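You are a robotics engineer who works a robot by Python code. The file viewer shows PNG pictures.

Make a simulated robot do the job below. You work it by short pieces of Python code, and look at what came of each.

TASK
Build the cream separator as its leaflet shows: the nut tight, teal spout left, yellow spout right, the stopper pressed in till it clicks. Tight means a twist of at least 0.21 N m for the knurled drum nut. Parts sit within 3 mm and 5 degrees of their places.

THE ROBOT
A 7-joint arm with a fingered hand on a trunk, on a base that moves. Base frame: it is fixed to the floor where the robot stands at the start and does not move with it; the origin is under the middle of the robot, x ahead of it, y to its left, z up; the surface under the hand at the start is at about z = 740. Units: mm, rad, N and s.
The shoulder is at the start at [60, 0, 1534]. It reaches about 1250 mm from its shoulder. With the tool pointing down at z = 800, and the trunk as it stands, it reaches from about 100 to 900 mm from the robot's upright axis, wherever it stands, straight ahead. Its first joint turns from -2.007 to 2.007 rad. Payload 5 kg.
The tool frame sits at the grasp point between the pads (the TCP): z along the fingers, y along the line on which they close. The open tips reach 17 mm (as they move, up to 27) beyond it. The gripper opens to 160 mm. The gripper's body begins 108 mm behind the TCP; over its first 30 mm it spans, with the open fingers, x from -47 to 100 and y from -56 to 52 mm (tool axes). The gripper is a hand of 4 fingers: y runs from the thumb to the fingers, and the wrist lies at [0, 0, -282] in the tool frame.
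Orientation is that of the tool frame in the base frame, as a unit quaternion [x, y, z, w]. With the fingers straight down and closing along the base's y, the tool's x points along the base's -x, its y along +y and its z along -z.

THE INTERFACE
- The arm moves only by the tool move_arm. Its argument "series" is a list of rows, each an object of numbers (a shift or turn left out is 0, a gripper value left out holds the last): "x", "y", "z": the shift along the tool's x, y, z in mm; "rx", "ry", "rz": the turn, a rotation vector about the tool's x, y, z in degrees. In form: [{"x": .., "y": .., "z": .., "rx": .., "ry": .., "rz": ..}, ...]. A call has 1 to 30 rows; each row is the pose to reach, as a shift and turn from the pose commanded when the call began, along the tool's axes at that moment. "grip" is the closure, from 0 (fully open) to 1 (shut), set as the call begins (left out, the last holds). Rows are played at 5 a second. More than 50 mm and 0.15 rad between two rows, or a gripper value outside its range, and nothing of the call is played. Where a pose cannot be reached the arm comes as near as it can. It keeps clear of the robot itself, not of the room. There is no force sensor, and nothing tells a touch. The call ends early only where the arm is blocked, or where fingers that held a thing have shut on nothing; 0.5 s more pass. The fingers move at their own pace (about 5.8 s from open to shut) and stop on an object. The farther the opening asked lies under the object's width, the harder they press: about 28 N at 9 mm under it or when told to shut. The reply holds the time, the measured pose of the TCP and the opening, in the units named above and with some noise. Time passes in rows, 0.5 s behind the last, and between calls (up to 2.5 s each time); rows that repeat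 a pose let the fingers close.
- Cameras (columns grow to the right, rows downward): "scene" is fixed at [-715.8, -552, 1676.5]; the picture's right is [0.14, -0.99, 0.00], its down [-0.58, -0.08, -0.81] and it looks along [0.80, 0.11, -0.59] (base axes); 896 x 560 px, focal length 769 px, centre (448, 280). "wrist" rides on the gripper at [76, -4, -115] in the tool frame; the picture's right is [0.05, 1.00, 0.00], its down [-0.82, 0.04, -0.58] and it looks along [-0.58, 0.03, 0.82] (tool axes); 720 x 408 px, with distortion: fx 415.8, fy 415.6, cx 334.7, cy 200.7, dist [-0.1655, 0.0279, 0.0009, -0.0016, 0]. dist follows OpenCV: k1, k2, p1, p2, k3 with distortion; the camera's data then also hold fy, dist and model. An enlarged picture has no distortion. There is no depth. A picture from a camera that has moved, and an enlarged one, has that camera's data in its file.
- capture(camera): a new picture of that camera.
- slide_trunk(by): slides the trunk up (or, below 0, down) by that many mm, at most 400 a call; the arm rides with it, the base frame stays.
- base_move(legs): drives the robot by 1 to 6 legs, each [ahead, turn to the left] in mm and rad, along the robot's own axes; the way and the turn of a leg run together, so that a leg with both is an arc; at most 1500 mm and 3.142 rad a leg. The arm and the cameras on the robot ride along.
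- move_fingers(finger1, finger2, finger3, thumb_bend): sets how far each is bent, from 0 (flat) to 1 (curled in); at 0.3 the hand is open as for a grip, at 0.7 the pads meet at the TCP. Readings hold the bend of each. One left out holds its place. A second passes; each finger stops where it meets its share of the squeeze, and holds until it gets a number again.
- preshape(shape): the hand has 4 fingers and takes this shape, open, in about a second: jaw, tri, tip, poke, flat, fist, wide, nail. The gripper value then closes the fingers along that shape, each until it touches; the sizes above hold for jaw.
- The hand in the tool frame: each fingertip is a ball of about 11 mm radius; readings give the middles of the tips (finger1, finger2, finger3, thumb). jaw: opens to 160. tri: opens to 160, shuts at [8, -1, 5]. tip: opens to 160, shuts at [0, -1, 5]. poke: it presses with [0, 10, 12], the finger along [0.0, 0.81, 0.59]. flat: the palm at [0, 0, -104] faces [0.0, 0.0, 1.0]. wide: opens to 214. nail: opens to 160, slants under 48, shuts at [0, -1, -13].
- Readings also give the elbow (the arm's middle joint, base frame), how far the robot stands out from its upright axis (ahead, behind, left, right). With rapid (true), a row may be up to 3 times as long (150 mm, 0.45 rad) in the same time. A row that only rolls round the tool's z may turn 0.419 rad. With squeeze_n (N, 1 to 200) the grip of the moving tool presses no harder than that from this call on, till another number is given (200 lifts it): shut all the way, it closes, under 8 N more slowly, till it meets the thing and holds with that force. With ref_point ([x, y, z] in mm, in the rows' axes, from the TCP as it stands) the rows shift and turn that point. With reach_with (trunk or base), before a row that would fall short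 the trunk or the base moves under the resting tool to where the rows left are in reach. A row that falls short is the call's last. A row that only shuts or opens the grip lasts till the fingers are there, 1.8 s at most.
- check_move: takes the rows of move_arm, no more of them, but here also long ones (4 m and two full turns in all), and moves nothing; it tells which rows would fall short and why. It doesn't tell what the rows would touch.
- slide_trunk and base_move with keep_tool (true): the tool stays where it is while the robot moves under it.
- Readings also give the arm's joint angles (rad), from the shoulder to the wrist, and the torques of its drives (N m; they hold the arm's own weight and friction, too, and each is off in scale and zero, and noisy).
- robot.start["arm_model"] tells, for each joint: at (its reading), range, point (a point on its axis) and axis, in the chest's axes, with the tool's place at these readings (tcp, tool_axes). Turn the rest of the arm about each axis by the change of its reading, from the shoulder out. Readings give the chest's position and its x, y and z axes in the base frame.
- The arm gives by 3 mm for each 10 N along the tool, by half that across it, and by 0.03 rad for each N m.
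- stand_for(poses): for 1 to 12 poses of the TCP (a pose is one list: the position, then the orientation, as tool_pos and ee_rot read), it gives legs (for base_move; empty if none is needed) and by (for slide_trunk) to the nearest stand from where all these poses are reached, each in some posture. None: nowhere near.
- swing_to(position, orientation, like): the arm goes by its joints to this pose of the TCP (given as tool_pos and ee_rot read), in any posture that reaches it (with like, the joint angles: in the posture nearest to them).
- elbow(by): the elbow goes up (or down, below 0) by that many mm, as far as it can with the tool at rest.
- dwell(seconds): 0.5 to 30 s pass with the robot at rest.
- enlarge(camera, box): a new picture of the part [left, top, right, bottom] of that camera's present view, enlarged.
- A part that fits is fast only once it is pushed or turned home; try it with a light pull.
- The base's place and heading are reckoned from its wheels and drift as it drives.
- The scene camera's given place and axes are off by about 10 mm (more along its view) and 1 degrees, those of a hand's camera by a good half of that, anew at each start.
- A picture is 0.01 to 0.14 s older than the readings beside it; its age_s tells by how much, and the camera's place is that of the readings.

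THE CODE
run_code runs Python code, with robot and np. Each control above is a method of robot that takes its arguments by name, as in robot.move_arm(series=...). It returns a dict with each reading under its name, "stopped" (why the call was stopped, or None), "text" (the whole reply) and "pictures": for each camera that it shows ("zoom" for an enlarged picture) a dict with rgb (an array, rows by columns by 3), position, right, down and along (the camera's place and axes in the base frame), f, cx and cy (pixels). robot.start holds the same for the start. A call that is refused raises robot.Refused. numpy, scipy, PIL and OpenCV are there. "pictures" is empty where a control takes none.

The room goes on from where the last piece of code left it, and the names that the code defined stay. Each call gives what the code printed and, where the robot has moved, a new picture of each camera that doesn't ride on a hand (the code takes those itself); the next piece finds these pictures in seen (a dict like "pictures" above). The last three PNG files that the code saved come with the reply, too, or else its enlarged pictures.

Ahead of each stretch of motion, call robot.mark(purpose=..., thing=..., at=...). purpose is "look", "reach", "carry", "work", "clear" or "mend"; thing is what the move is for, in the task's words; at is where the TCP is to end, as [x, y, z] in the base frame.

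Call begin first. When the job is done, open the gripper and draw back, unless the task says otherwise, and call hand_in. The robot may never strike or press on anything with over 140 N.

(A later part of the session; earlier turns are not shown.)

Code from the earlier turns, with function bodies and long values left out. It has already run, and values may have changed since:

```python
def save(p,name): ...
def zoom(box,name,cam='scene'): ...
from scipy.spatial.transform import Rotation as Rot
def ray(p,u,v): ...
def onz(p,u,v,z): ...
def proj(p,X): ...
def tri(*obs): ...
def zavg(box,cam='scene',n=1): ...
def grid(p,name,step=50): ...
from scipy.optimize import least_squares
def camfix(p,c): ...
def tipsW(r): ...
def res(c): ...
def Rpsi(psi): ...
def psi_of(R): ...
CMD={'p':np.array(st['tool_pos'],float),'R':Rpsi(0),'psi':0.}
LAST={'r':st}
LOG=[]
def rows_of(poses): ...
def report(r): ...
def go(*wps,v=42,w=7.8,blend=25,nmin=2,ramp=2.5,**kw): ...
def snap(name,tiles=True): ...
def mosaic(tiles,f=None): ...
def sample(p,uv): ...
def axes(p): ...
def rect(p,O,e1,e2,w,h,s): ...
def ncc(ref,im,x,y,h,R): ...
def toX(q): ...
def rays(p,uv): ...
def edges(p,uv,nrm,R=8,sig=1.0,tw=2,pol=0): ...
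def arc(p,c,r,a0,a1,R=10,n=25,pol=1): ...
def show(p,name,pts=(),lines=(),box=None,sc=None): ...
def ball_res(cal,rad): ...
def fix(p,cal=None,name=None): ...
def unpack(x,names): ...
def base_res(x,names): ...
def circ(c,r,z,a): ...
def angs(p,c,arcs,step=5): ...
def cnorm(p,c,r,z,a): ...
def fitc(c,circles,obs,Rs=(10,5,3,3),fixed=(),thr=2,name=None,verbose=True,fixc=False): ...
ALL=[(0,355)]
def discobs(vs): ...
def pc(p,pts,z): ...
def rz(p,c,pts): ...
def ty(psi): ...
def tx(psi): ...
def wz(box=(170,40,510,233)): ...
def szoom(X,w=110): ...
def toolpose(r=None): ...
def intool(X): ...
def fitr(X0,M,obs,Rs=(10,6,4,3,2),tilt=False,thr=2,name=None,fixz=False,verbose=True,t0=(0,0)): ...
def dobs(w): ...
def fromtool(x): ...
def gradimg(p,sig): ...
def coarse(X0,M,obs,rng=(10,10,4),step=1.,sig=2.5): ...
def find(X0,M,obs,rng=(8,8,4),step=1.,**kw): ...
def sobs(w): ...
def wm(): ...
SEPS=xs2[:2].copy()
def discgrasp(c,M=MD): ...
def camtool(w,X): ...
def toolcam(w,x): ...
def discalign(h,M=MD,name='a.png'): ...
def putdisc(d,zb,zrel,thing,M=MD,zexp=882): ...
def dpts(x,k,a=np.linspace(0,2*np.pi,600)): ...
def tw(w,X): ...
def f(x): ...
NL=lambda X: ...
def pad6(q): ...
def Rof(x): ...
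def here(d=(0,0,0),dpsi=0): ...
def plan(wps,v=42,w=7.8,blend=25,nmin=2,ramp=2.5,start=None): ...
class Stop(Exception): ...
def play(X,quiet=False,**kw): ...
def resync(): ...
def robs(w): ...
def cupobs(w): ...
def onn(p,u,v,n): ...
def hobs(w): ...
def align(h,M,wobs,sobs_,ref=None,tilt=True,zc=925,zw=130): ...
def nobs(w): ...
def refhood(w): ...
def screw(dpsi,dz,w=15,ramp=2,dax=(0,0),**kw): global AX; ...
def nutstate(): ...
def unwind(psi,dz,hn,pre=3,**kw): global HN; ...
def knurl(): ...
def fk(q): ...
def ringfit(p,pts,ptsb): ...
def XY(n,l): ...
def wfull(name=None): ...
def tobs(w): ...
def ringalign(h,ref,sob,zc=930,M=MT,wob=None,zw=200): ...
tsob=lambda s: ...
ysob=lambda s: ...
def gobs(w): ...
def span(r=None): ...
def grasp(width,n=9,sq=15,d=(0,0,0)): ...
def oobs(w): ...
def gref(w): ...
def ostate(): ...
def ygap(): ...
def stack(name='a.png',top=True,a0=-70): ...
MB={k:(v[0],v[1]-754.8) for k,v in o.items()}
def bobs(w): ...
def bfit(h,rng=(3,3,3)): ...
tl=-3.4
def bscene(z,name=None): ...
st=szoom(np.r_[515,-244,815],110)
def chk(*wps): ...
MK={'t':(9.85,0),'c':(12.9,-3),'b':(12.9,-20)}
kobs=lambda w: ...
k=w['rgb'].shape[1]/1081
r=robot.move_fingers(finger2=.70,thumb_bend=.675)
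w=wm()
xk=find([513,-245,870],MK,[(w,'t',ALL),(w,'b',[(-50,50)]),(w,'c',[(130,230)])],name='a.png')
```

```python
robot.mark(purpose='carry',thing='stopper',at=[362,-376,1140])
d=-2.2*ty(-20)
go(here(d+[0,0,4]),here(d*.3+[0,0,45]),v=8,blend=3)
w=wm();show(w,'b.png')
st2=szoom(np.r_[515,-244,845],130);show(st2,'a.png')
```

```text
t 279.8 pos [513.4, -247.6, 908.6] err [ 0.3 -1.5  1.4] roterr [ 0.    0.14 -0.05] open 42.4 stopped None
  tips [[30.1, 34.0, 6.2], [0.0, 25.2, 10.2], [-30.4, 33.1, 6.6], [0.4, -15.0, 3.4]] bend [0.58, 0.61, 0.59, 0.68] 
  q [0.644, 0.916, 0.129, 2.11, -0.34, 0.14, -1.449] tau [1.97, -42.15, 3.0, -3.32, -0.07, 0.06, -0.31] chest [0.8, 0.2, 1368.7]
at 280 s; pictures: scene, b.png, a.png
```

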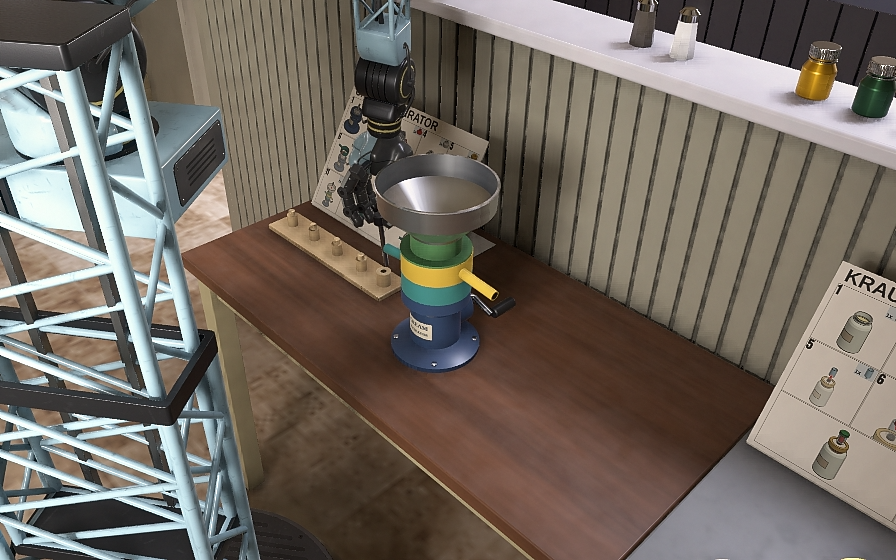

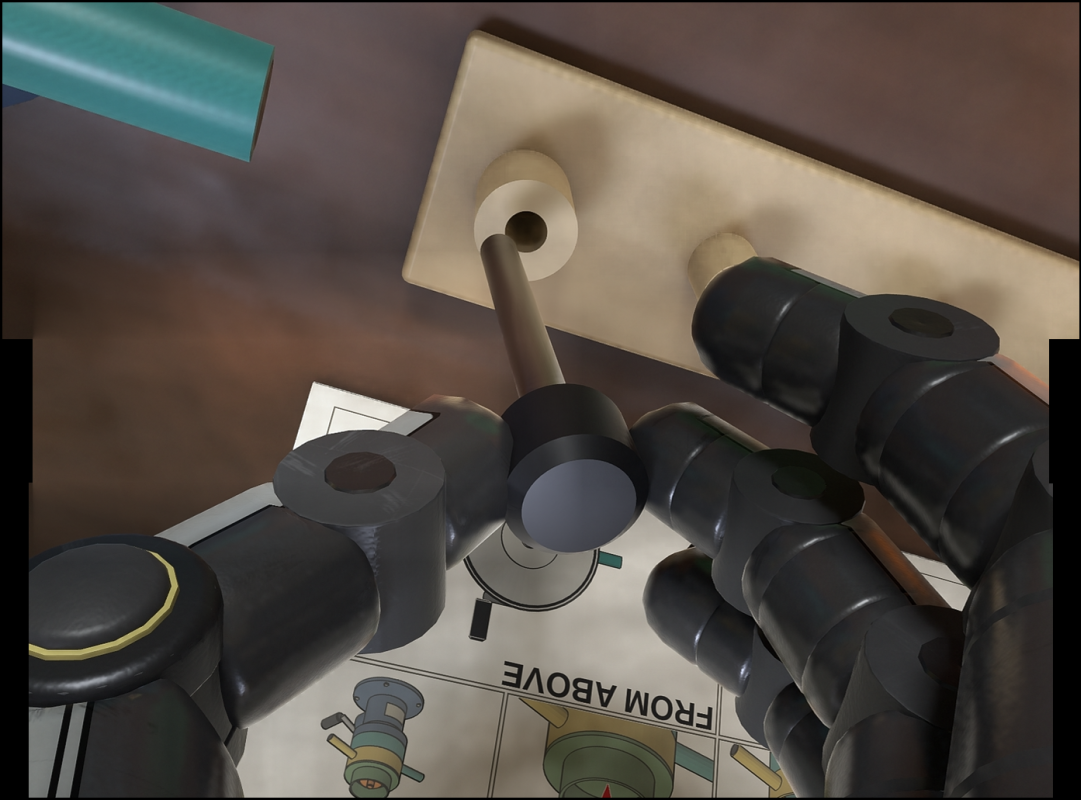

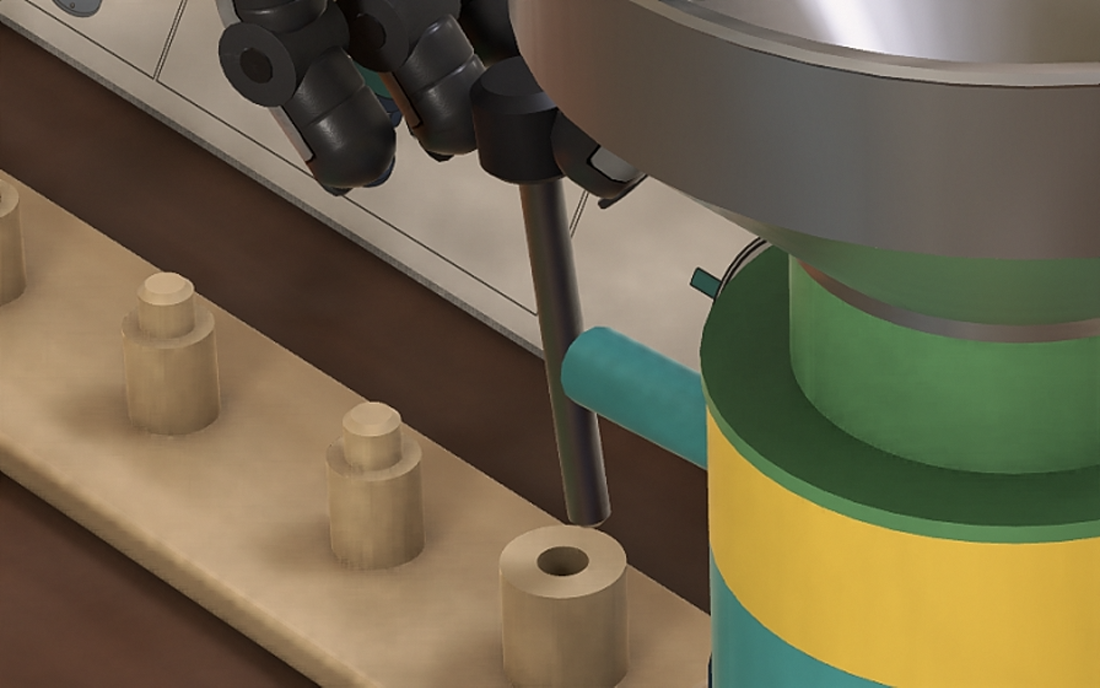

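```python
MK['e']=(5.1,-114.5)
def rodfit(w,x0,zs=np.arange(-50,-108,-3.),useend=True,name='a.png',Rs=(25,12,6,4,3,2)):
    x=np.array(x0,float)
    Rx=lambda x:Rot.from_rotvec([np.radians(x[3]),np.radians(x[4]),0])
    def pts(x,eps=0):
        P=[]
        for k,arcs in [('t',ALL),('b',[(-50,50)]),('c',[(130,230)])]+([('e',[(-50,50)])] if useend else []):
            a=angs(w,x0,arcs,6)+eps;P.append(x[:3]+Rx(x).apply(circ((0,0),MK[k][0],MK[k][1],a)))
        ax=Rx(x).apply([0,0,1]);C=x[:3]+np.outer(zs+eps,ax);s=np.cross(C-np.array(w['position']),ax);s/=np.linalg.norm(s,axis=1)[:,None]
        return proj(w,np.vstack(P+[C+5.1*s,C-5.1*s]))
    for R in Rs:
        uv=pts(x);t=pts(x,1e-3)-uv;t/=np.linalg.norm(t,axis=1)[:,None];n=np.c_[-t[:,1],t[:,0]]
        e,m=edges(w,uv,n,R);g=m>1
        s=least_squares(lambda y:np.r_[((pts(y)-e)*n).sum(1)[g],(y-x)*.02],x,loss='cauchy',f_scale=max(.5,R/5));x=s.x
    A=pts(x);show(w,name,[e[g]],[],np.r_[A.min(0)-120,A.max(0)+120])
    tip=x[:3]+Rx(x).apply([0,0,-116.2]);a,b=camtool(w,x[:3]),camtool(w,tip)
    print('top',x.round(2),'tip',tip.round(2),'in',np.mean(abs(s.fun)<1).round(2),'hand',a.round(2),b.round(2),'tilt in hand',np.degrees(np.arctan2((b-a)[:2],(b-a)[2])).round(2))
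    return x,tip,a,b
def x0of(w,a,b):
    A,B=toolcam(w,np.array(a,float)),toolcam(w,np.array(b,float));u=(A-B)/np.linalg.norm(A-B);return np.r_[A,-np.degrees(np.arcsin(u[1])),np.degrees(np.arcsin(u[0]))]
x,tip,ha,hb=rodfit(w,x0of(w,[0,7,-5.3],[0,-13,109]))
k=896/1100
o_,d_=ray(st2,588*k,516*k);T_=tip+[4.3,.7,1.2];print(o_+d_*((T_-o_)@d_)-T_)
```

```text
top [ 515.45 -240.82  913.26   -6.33    2.28] tip [ 510.84 -253.63  797.86] in 0.79 hand [-0.18  6.84 -4.95] [ -0.15 -13.36 109.48] tilt in hand [  0.02 -10.01]
[-0.299   1.326   0.0353]
at 280 s; pictures: a.png
```

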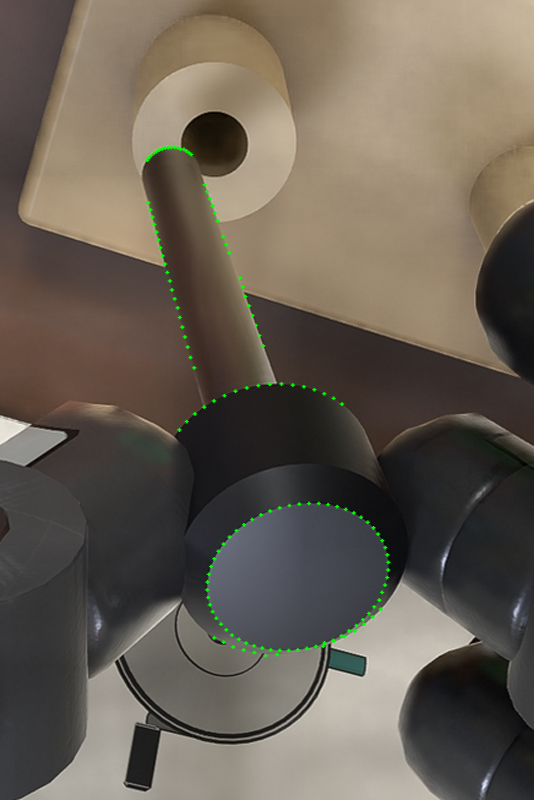

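```python
tl2=-10.0
Rf=Rof(pad6((0,0,0,-20,tl2,0)));pf=np.r_[361.4,-375.7,1017]-Rf.apply(hb);print(pf)
wps=[(514,-244,1085,-20,tl,0),(506,-252,1222,-20,-6.5,0),(pf[0],pf[1],1222,-20,tl2,0),(*pf,-20,tl2,0)]
chk(*wps)
X=plan(wps,v=32,blend=[30,55,50])
T_=np.array([q[:3]+Rof(q).apply(hb) for q in X]);print(np.c_[np.linalg.norm(T_[:,:2]-[361.4,-375.7],axis=1),T_[:,2]].round(0).tolist())
rr_=np.linalg.norm(T_[:,:2]-[361.4,-375.7],axis=1);assert T_[(rr_>70)&(rr_<130),2].min()>1098
robot.mark(purpose='carry',thing='stopper',at=pf.round(1).tolist())
play(X)
w=wfull('sw');show(w,'b.png',sc=.5)
x,tip,ha,hb=rodfit(w,x0of(w,ha,hb))
```

```text
[ 359.2593 -381.149  1127.1357]
every row is in reach
fingertips at the last pose, as now bent (base frame): [[344.0, -339.0, 1129.0], [369.0, -356.0, 1124.0], [400.0, -361.0, 1129.0], [355.0, -395.0, 1124.0]]
[[194.0, 807.0], [194.0, 832.0], [194.0, 863.0], [195.0, 894.0], [195.0, 925.0], [195.0, 956.0], [195.0, 988.0], [194.0, 1019.0], [192.0, 1050.0], [188.0, 1080.0], [170.0, 1103.0], [141.0, 1112.0], [111.0, 1112.0], [81.0, 1112.0], [51.0, 1112.0], [21.0, 1106.0], [3.0, 1083.0], [0.0, 1052.0], [0.0, 1027.0], [0.0, 1017.0]]
t 284.3 pos [360.8, -382.0, 1129.7] err [ 1.5 -0.9  2.6] roterr [0.06 0.23 0.13] open 42.5 stopped None
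  tips [[30.1, 34.0, 6.2], [0.1, 25.8, 9.2], [-30.4, 33.1, 6.6], [-0.7, -13.6, 3.0]] bend [0.58, 0.62, 0.59, 0.68] 
  q [1.281, 0.492, 0.351, 2.196, -0.044, 0.585, -2.149] tau [1.31, -33.74, 3.4, -9.18, 0.2, 0.48, -0.37] chest [0.5, 0.3, 1368.8]
top [ 360.3  -376.1  1138.62   -1.01    3.27] tip [ 353.67 -378.16 1022.63] in 0.74 hand [ 1.81  6.6  -7.91] [  6.88 -17.46 105.66] tilt in hand [  2.56 -11.96]
at 284 s; pictures: scene, b.png, a.png
```

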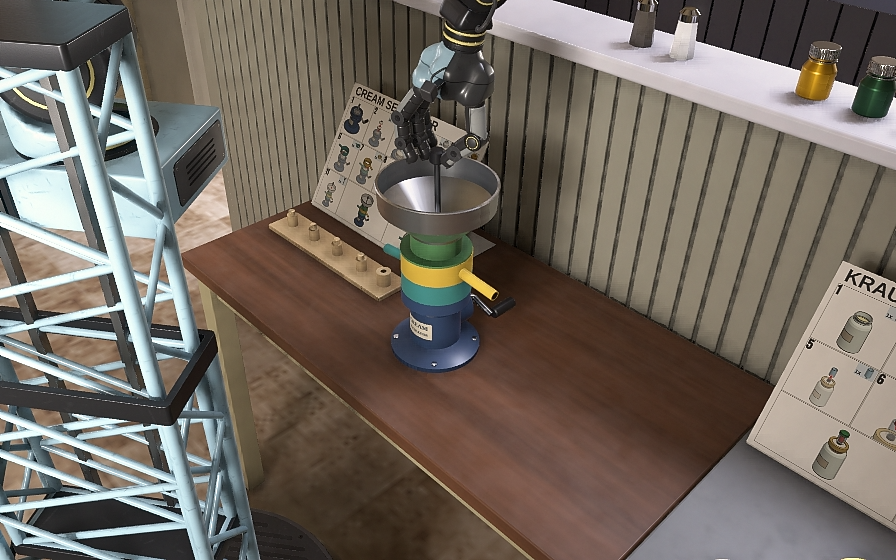

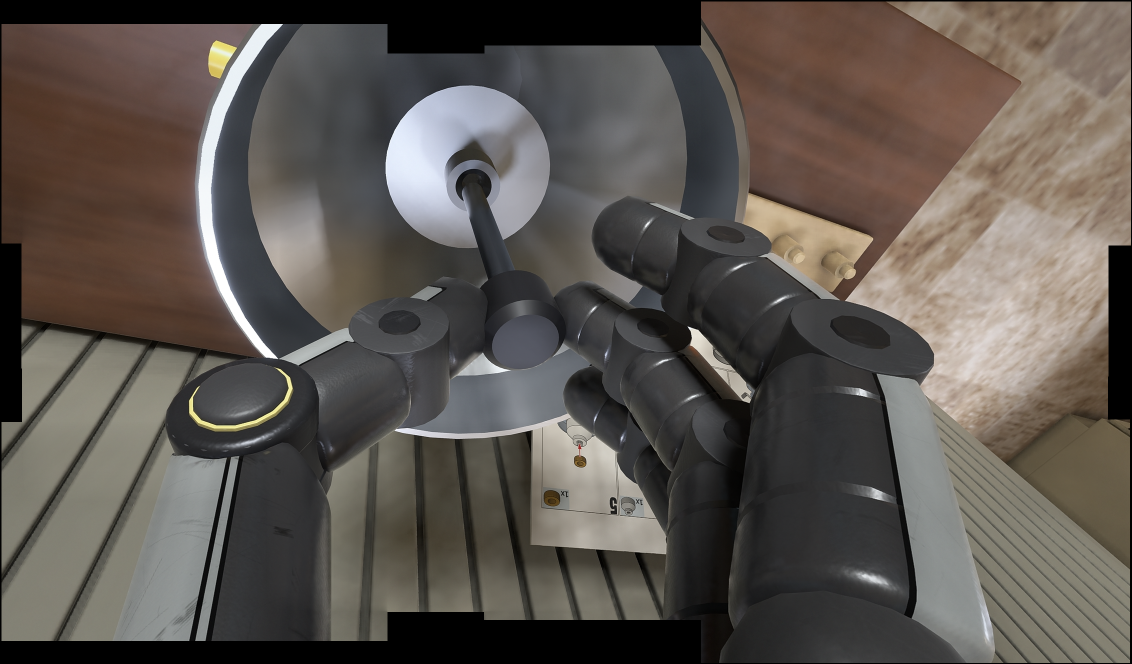

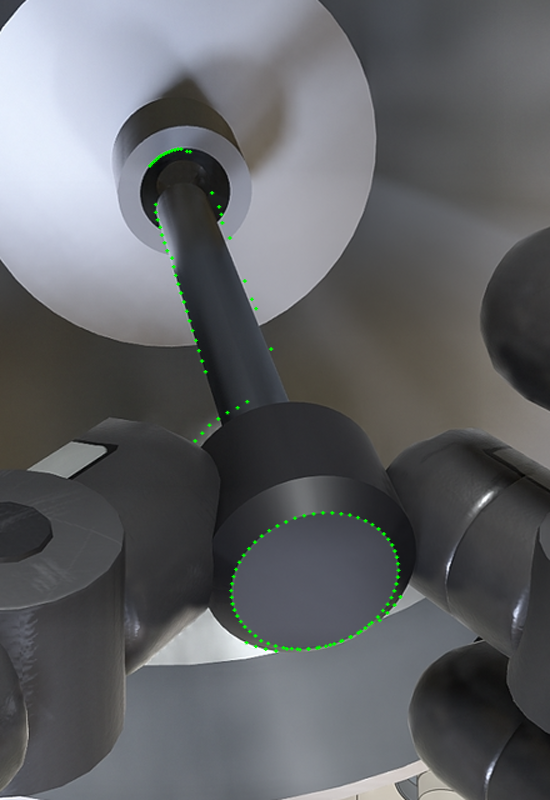

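```python
x,tip,ha,hb=rodfit(w,x0of(w,[-0.18,7.2,-4.95],[-0.15,-13.2,109.48]),Rs=(7,5,4,3,2))
sobs2=lambda w:[(w,'f',[(-140,140)]),(w,'bt',[(-110,110)]),(w,'bi',[(-100,100)]),(w,'k',[(55,120),(240,300)])]
xb=find([361,-376,990.7],MB,sobs2(w),rng=(4,4,3),name='b.png')
print('tip rel. boss top',tip-xb[:3]-[0,0,17.8],'top',x[:3]-xb[:3])
sk=szoom(np.r_[SEPS,1090],130);show(sk,'c.png',lines=[proj(sk,np.array([[366.75,-375.1,z] for z in (1010,1140)]))])
```

```text
top [ 362.54 -376.12 1135.77   -1.36    0.76] tip [ 361.   -378.87 1019.61] in 0.97 hand [-0.32  6.84 -4.97] [ -0.27 -16.19 108.92] tilt in hand [  0.02 -11.43]
fit [ 362.36 -377.62  992.66    0.      0.  ] in 1.0 208 tool [ -0.54 -19.17 135.78]
tip rel. boss top [-1.3583 -1.2507  9.1517] top [  0.1821   1.4997 143.1089]
at 284 s; pictures: a.png, b.png, c.png
```

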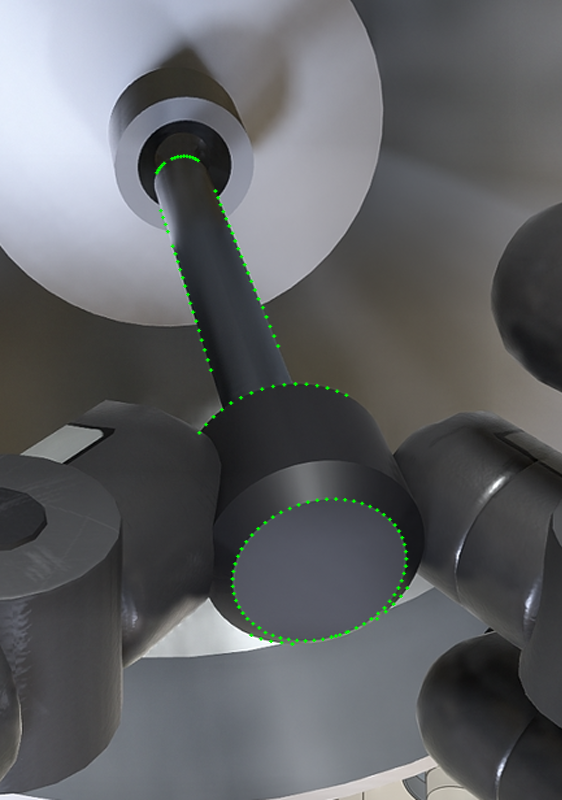

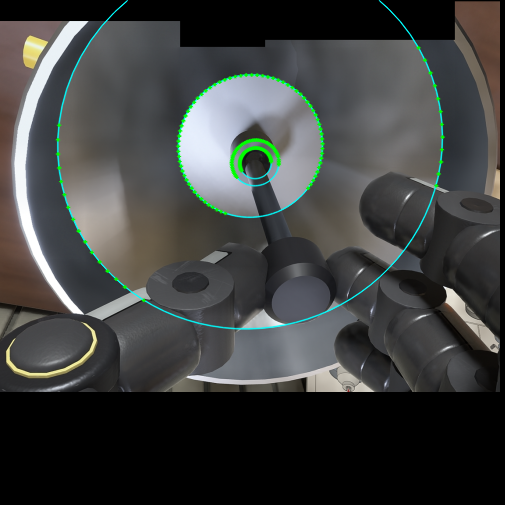

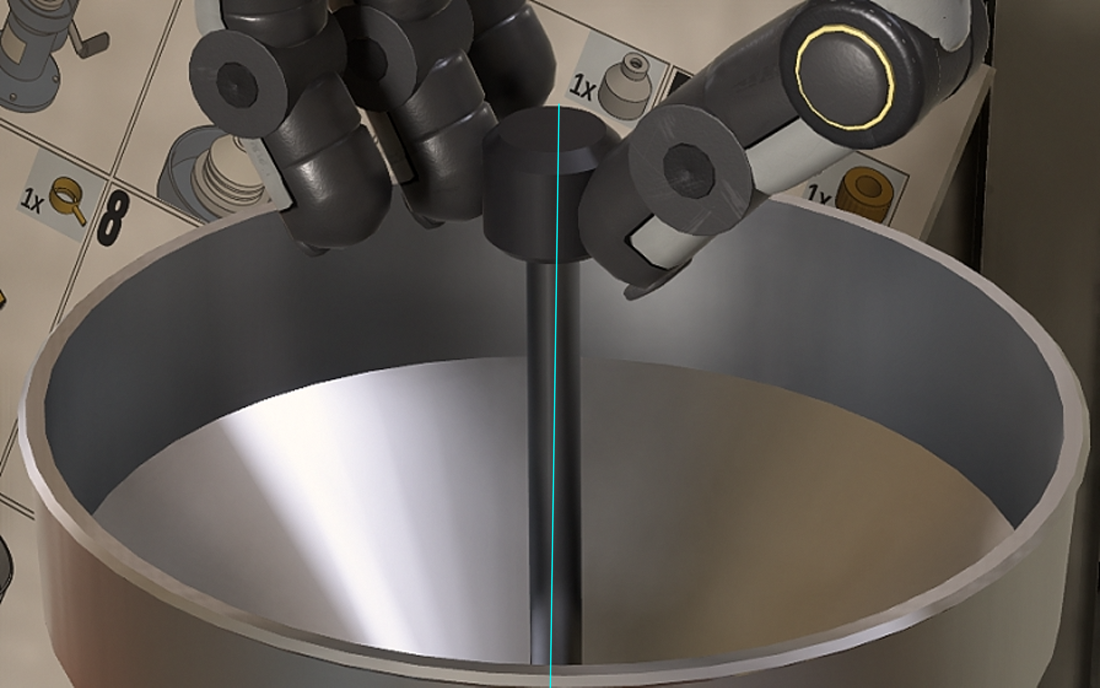

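```python
tl2=-11.4
p0=CMD['p']+[.2,-1.3,0]
robot.mark(purpose='carry',thing='stopper',at=(p0+[0,0,-16]).round(1).tolist())
go((*(p0+[0,0,-5]),-20,tl2,0),(*(p0+[0,0,-16]),-20,tl2,0),v=3.5,w=1,blend=2)
def sstate(useend=False):
    global w,x,tip,ha,hb,xb
    w=wfull('sw')
    x,tip,ha,hb=rodfit(w,x0of(w,ha,hb),zs=np.arange(-50,-92,-2.),useend=useend,Rs=(9,6,4,3,2))
    xb=find([361.5,-376.5,991.5],MB,sobs2(w),rng=(4,4,4))
    print('tip rel. boss top',(tip-xb[:3]-[0,0,17.8]).round(2),'top',(x[:3]-xb[:3]).round(2))
    sk=szoom(np.r_[SEPS,1090],130);show(sk,'c.png',lines=[proj(sk,np.array([[366.75,-375.1,z] for z in (1010,1140)]))]);bscene(991.4)
sstate()
```

```text
t 286.0 pos [360.7, -384.9, 1111.9] err [ 1.2 -2.5  0.8] roterr [-0.22 -0.07  0.19] open 42.5 stopped None
  tips [[30.1, 34.0, 6.2], [0.1, 25.8, 9.2], [-30.4, 33.1, 6.6], [-0.7, -13.6, 3.0]] bend [0.58, 0.62, 0.59, 0.68] 
  q [1.302, 0.532, 0.358, 2.187, -0.037, 0.567, -2.173] tau [0.89, -35.0, 4.46, -9.4, 0.07, 0.49, -0.23] chest [0.8, 0.2, 1368.8]
top [ 361.5  -377.47 1119.37    0.17   -0.28] tip [ 362.06 -377.12 1003.17] in 0.96 hand [-0.55  6.85 -4.79] [ -0.62 -15.6  109.22] tilt in hand [ -0.03 -11.14]
fit [ 360.84 -376.7   992.66    0.      0.  ] in 1.0 207 tool [  2.94 -15.57 118.46]
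tip rel. boss top [ 1.23 -0.42 -7.29] top [  0.67  -0.78 126.71]
fit [ 366.68 -375.32  991.4     0.      0.  ] in 0.96 111 tool [ -2.09 -12.61 120.35]
bowl [-0.45 -0.31]
at 286 s; pictures: scene, a.png, c.png
```

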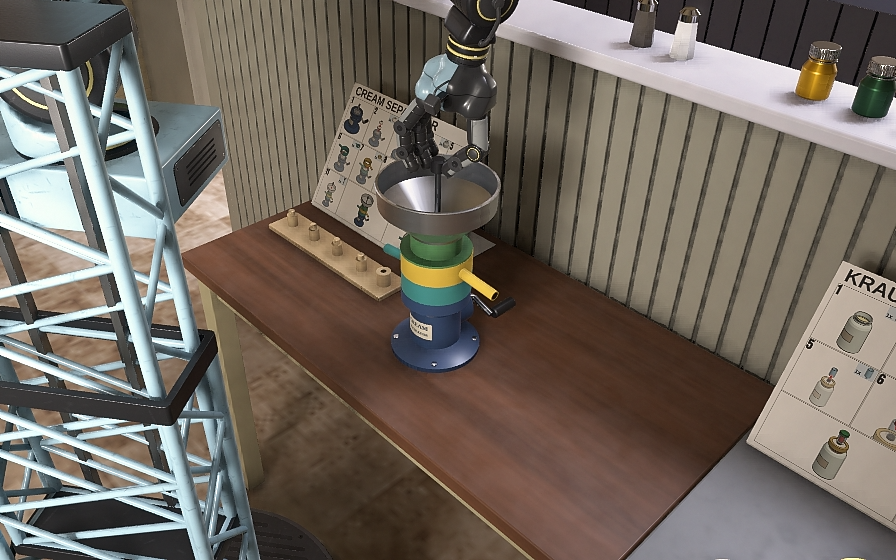

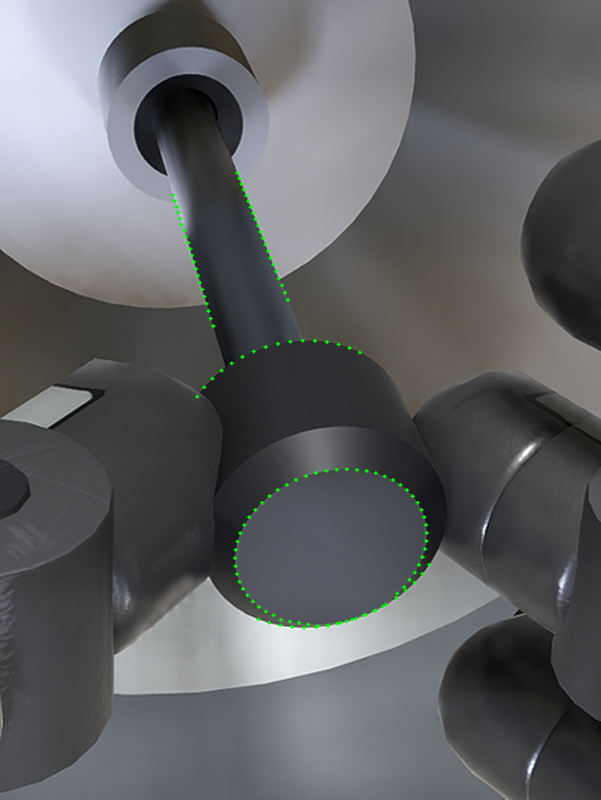

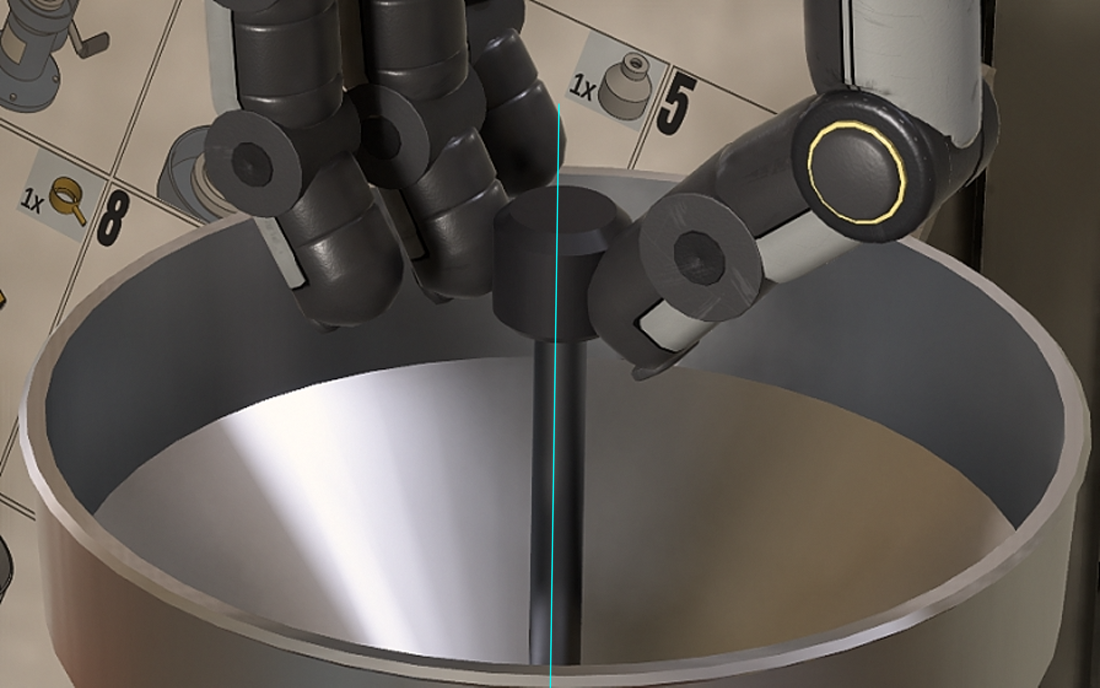

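```python
robot.mark(purpose='work',thing='stopper',at=(CMD['p']+[0,0,-15]).round(1).tolist())
r=go(here((-.4,.8,-10)),v=2.5);print(r['text'])
sstate()
```

```text
t 287.6 pos [359.7, -383.8, 1102.7] err [ 0.6 -2.2  1.6] roterr [-0.22 -0.07  0.19] open 42.2 stopped None
  tips [[30.1, 34.0, 6.2], [0.1, 25.8, 9.2], [-30.4, 33.1, 6.6], [-0.7, -13.6, 3.0]] bend [0.58, 0.62, 0.59, 0.68] 
  q [1.297, 0.55, 0.353, 2.19, -0.042, 0.546, -2.169] tau [1.19, -34.76, 3.39, -7.94, 0.18, 0.41, -0.35] chest [0.8, 0.1, 1368.8]
t: 287.6
tool_pos: [359.7, -383.8, 1102.7]
ee_rot: [0.171, 0.98, 0.096, 0.018]
opening: 42.2
shape: fingers
bend: [0.58, 0.62, 0.59, 0.68]
fingertips: [[30.1, 34.0, 6.2], [0.1, 25.8, 9.2], [-30.4, 33.1, 6.6], [-0.7, -13.6, 3.0]]
joint angles: [1.297, 0.55, 0.353, 2.19, -0.042, 0.546, -2.169]
joint torques: [1.19, -34.76, 3.39, -7.94, 0.18, 0.41, -0.35]
elbow: [154.1, -282.1, 1775.5]
joints allow a turn about the tool's z of: [6.283, -1.571]
trunk travel left (down, up): [-725.0, 265.0]
robot x, y, heading: [-3.2, 0.2, -0.002]
stands out: [424.0, 310.0, 350.0, 502.0]
chest position: [0.8, 0.1, 1368.8]
chest axes: [[1.0, 0.0, -0.0001], [0.0, 1.0, 0.0002], [0.0001, -0.0002, 1.0]]
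top [ 362.41 -375.76 1110.5    -0.35   -0.57] tip [ 363.56 -376.46  994.3 ] in 0.94 hand [-0.47  7.05 -4.96] [ -1.46 -16.27 108.87] tilt in hand [ -0.5  -11.58]
fit [ 362.22 -376.1   992.92    0.      0.  ] in 1.0 205 tool [  0.51 -13.4  109.26]
tip rel. boss top [  1.34  -0.36 -16.41] top [  0.19   0.34 117.58]
fit [ 366.63 -375.62  991.4     0.      0.  ] in 0.95 110 tool [ -3.47 -11.8  111.14]
bowl [-0.5  -0.61]
at 288 s; pictures: scene, a.png, c.png
```

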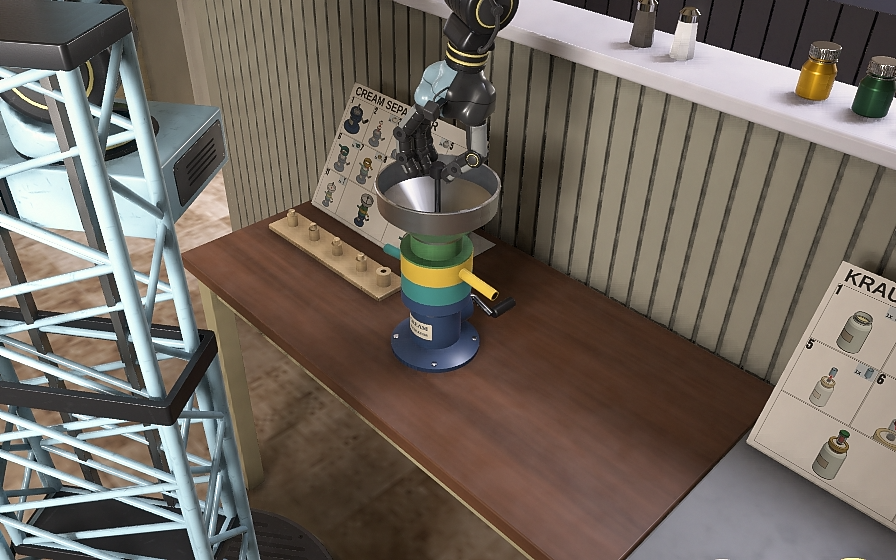

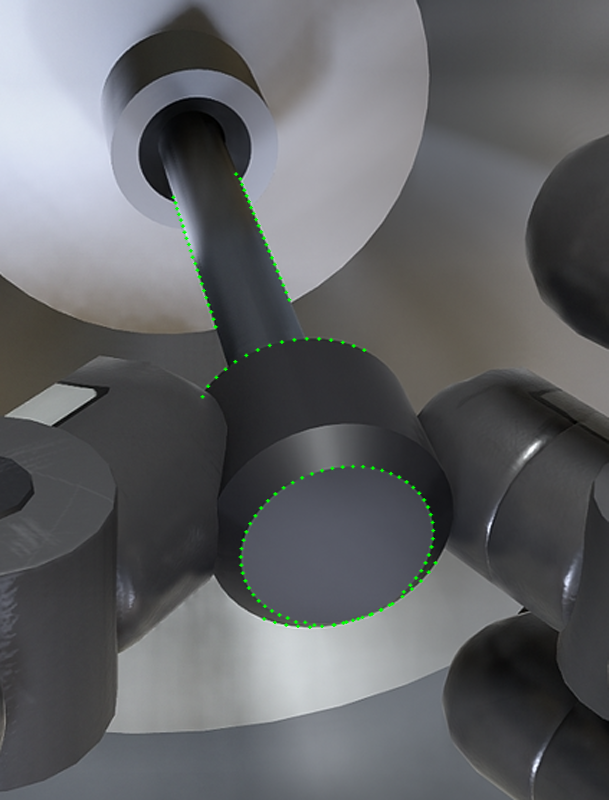

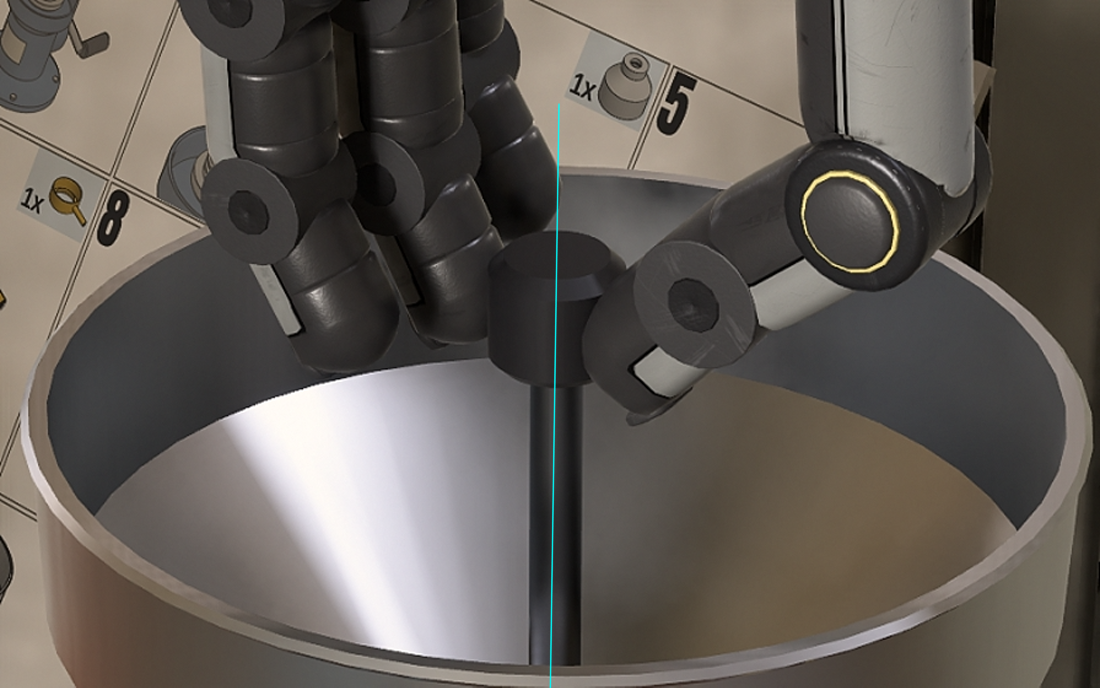

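```python
def knobz(z0=1108,name=None):
    s=szoom(np.r_[SEPS,1100],90)
    f=find([366.7,-375.2,z0],MK,[(s,'t',ALL),(s,'b',[(-70,20)])],rng=(0,4,6),step=.5,Rs=(4,3,2),thr=1,name=name,verbose=False)
    o=np.array(s['position']);P=o+(f[:3]-o)*(366.7-o[0])/(f[0]-o[0]);print('knob top (scene)',P.round(2));return P
def taus(n=25):
    T=np.array([robot.capture(camera='wrist')['joint torques'] for i in range(n)]);print('tau',T.mean(0).round(2),T.std(0).round(2));return T.mean(0)
knobz()
try: t0=taus()
except Exception as e: print('no tau',e)
r=go(here((0,0,-6)),v=2)
sstate();knobz(1106,'b.png')
try: t1=taus()
except Exception as e: pass
```

```text
knob top (scene) [ 366.7  -375.23 1109.64]
no tau 'joint torques'
t 289.0 pos [361.7, -382.3, 1097.3] err [ 2.6 -0.7  2.2] roterr [-0.09  0.02  0.2 ] open 53.4 stopped None
  tips [[30.1, 34.0, 6.2], [0.4, 19.3, 8.6], [-30.4, 33.1, 6.6], [0.0, -28.0, 6.3]] bend [0.58, 0.65, 0.59, 0.65] 
  q [1.293, 0.56, 0.349, 2.19, -0.045, 0.538, -2.166] tau [2.44, -33.89, 2.01, -8.64, -0.2, 0.03, -0.3] chest [1.0, 0.3, 1368.6]
top [ 365.6  -376.99 1099.91    0.31   -2.97] tip [ 371.63 -376.37  983.86] in 0.86 hand [-2.54  6.56 -0.45] [ -7.84 -13.74 113.84] tilt in hand [ -2.66 -10.07]
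fit [ 364.64 -379.87  985.44    0.      0.  ] in 0.77 75 tool [ -1.92 -18.71 110.33]
tip rel. boss top [  6.99   3.5  -19.38] top [  0.96   2.88 114.46]
fit [ 363.22 -378.43  991.4     0.      0.  ] in 0.69 55 tool [ -0.11 -16.69 104.66]
bowl [-3.9  -3.43]
knob top (scene) [ 366.7  -378.53 1106.85]
at 289 s; pictures: scene, a.png, c.png, b.png
```

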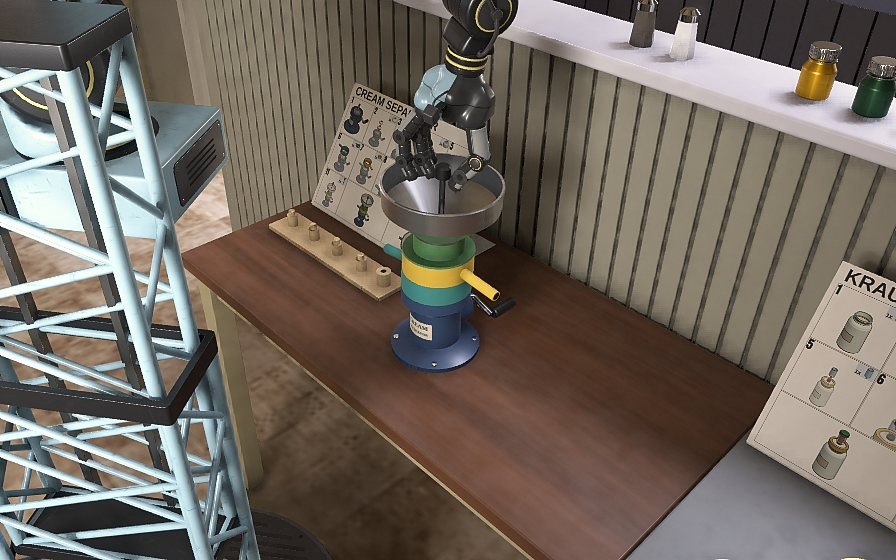

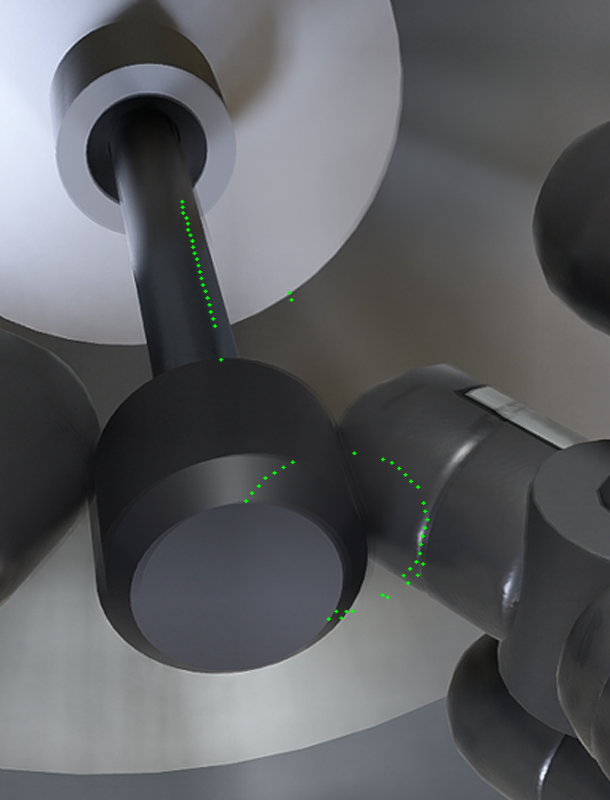

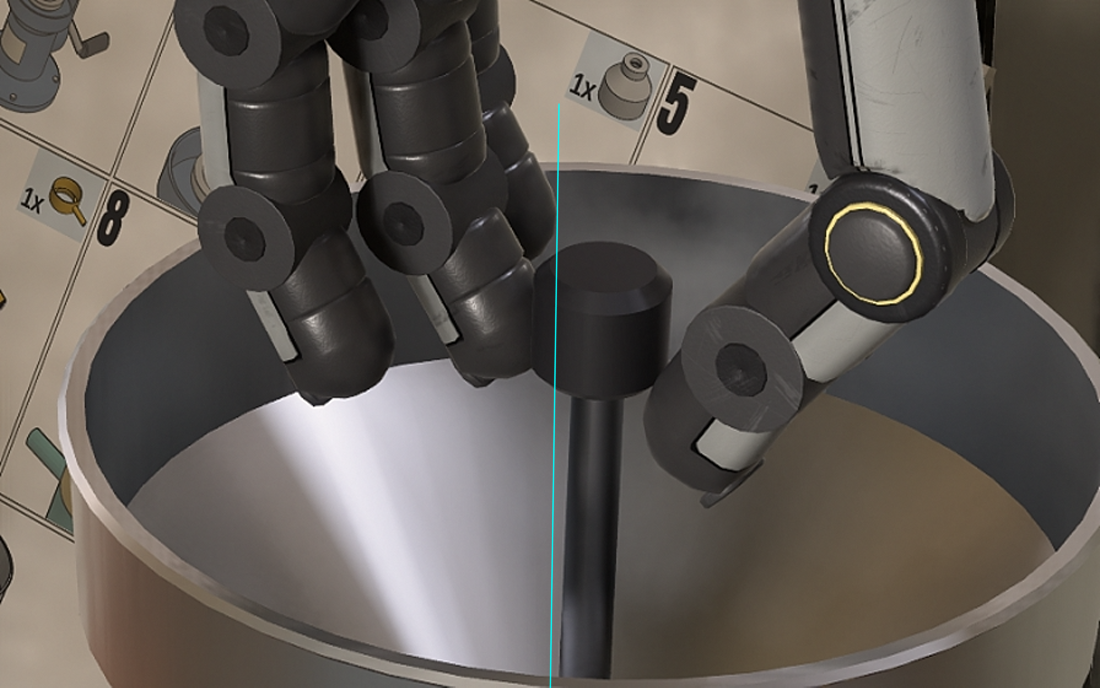

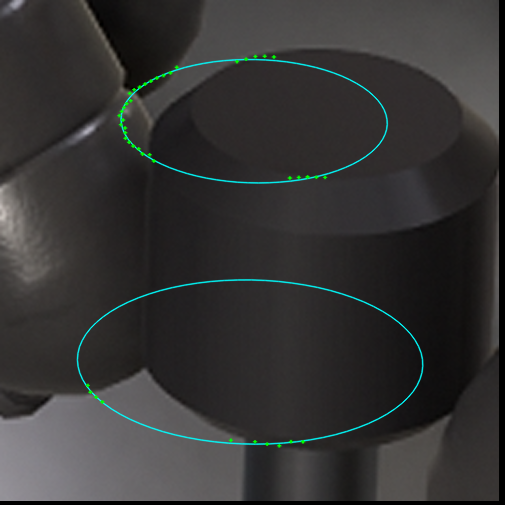

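```python
r=robot.capture(camera='scene');print(r['text'])
sk=szoom(np.r_[SEPS,1040],230);show(sk,'a.png',lines=[proj(sk,np.array([[367.1,-375.0,z] for z in (900,1140)]))])
w=wfull('sw');show(w,'b.png',sc=.5)
s,o=stack('c.png',top=False)
print(robot.check_move(series=[{'z':0}])['text'])
```

```text
taken
blue/teal [ 0.05 -1.02] 1.03
yellow bottom [-0.21 -3.08] 3.09
green [-0.97 -4.23] 4.34
every row is in reach
fingertips at the last pose, as now bent (base frame): [[344.0, -340.0, 1098.0], [366.0, -366.0, 1092.0], [400.0, -361.0, 1098.0], [350.0, -409.0, 1084.0]]
at 289 s; pictures: scene, a.png, b.png, c.png
```

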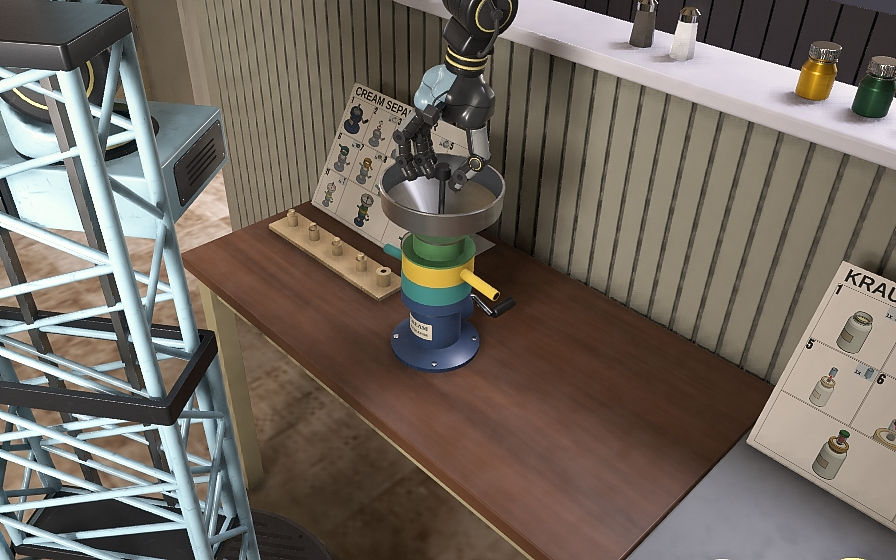

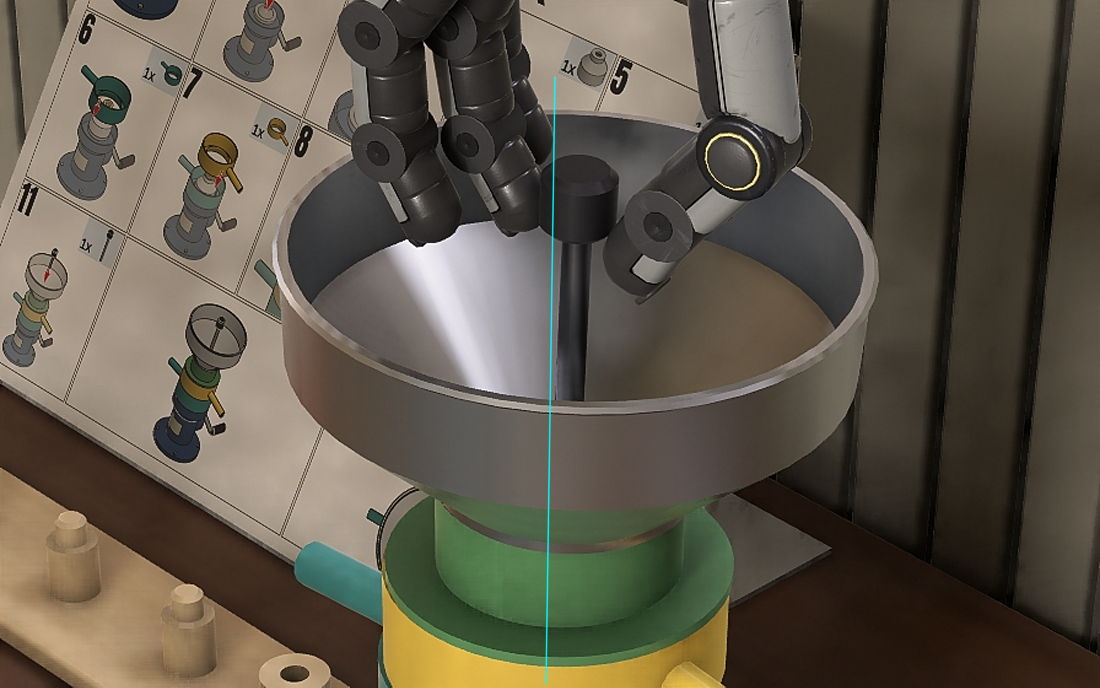

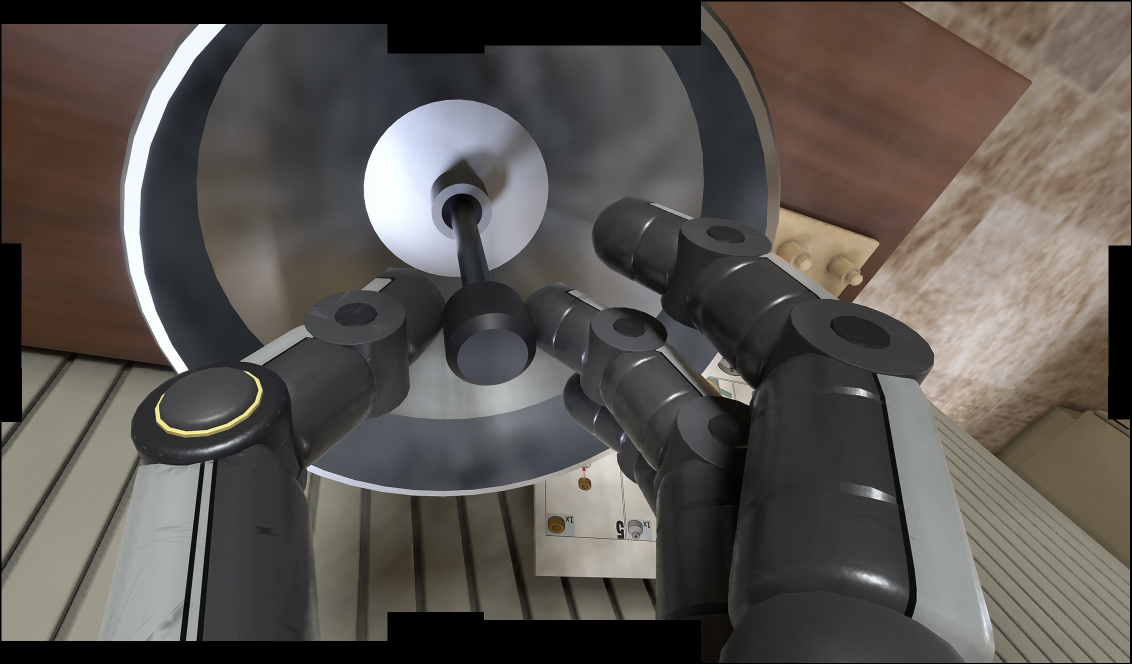

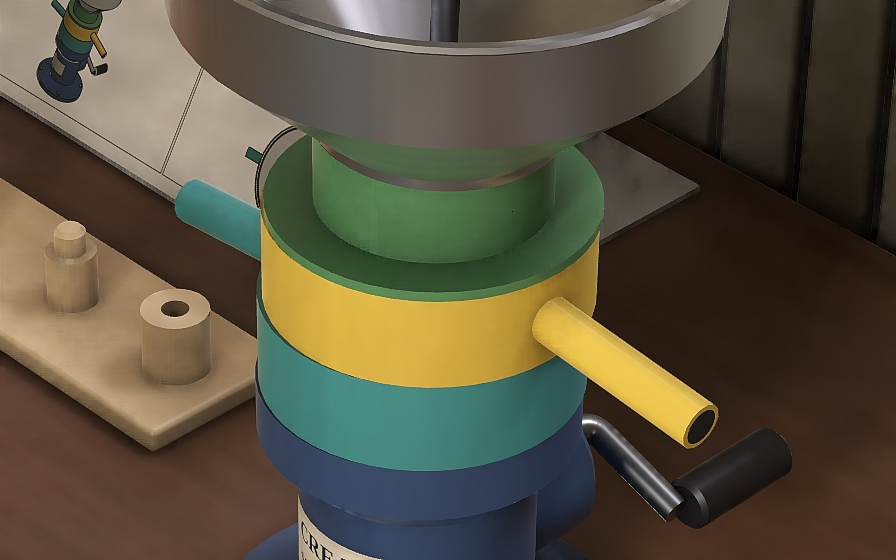

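```python
xk=find([361,-385,1108],MK,[(w,'t',ALL),(w,'b',[(-50,50)]),(w,'c',[(130,230)])],rng=(8,8,6));print(camtool(w,xk[:3]))
xb=find([361,-382,992.5],MB,sobs2(w),rng=(6,6,4))
xb=fitr(xb[:3],MB,sobs2(w)+[(w,'ri',[(60,120),(240,300),(170,195)]),(w,'ro',[(60,120),(240,300),(170,195)])],tilt=True,name='b.png')
x,tip,ha,hb=rodfit(w,np.r_[xk[:3],.5,0],zs=np.arange(-50,-92,-2.),useend=False,Rs=(9,6,4,3,2));print(x[:3]-xb[:3])
def bscene(z=991.4,name=None,c=(0,0)):
    sc_=szoom(np.r_[SEPS,1040],200)
    x=find(np.r_[SEPS+c,z],MB,[(sc_,'ri',[(-110,110)]),(sc_,'ro',[(-110,110)])],rng=(8,9,0),fixz=True,name=name,verbose=False)
    g_=szoom(np.r_[SEPS,985],110)
    y=find(np.r_[x[:2],987.4],{'p':(45.5,0),'q':(45.5,4)},[(g_,'p',[(-60,60)]),(g_,'q',[(-50,50)])],rng=(3,4,0),step=.5,Rs=(3,2,2),fixz=True,verbose=False)
    print('bowl rim',(x[:2]-SEPS).round(2),'foot',(y[:2]-SEPS).round(2));return x[:2]-SEPS,y[:2]-SEPS
bscene()
def knobz(z0=1108,name=None,x0=366.7):
    s=szoom(np.r_[SEPS,1100],90)
    f=find([x0,-375.2,z0],MK,[(s,'t',ALL),(s,'b',[(-70,20)])],rng=(0,12,6),step=.5,Rs=(4,3,2),thr=1,name=name,verbose=False)
    o=np.array(s['position']);P=o+(f[:3]-o)*(x0-o[0])/(f[0]-o[0]);print('knob top (scene)',P.round(2));return P
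knobz(name='c.png')
```

```text
fit [ 358.79 -385.74 1110.51    0.      0.  ] in 0.73 115 tool [  1.57  -1.55 -13.78]
[ -0.1847  -2.2695 -13.1627]
fit [ 360.35 -383.15  993.23    0.      0.  ] in 0.83 172 tool [  1.   -21.63 101.8 ]
fit [ 360.54 -382.69  993.69    1.45   -1.06] in 0.93 260 tool [  0.97 -21.06 101.45]
top [ 358.89 -385.85 1110.09    1.44   -1.37] tip [ 361.68 -382.93  993.96] in 0.9 hand [ -0.32  -2.42 -12.77] [ -1.54 -21.71 101.82] tilt in hand [-0.61 -9.55]
[ -1.6503  -3.161  116.3971]
bowl rim [-5.19 -8.8 ] foot [-1.   -7.29]
knob top (scene) [ 366.7  -383.94 1108.02]
at 289 s; pictures: b.png, a.png, c.png
```

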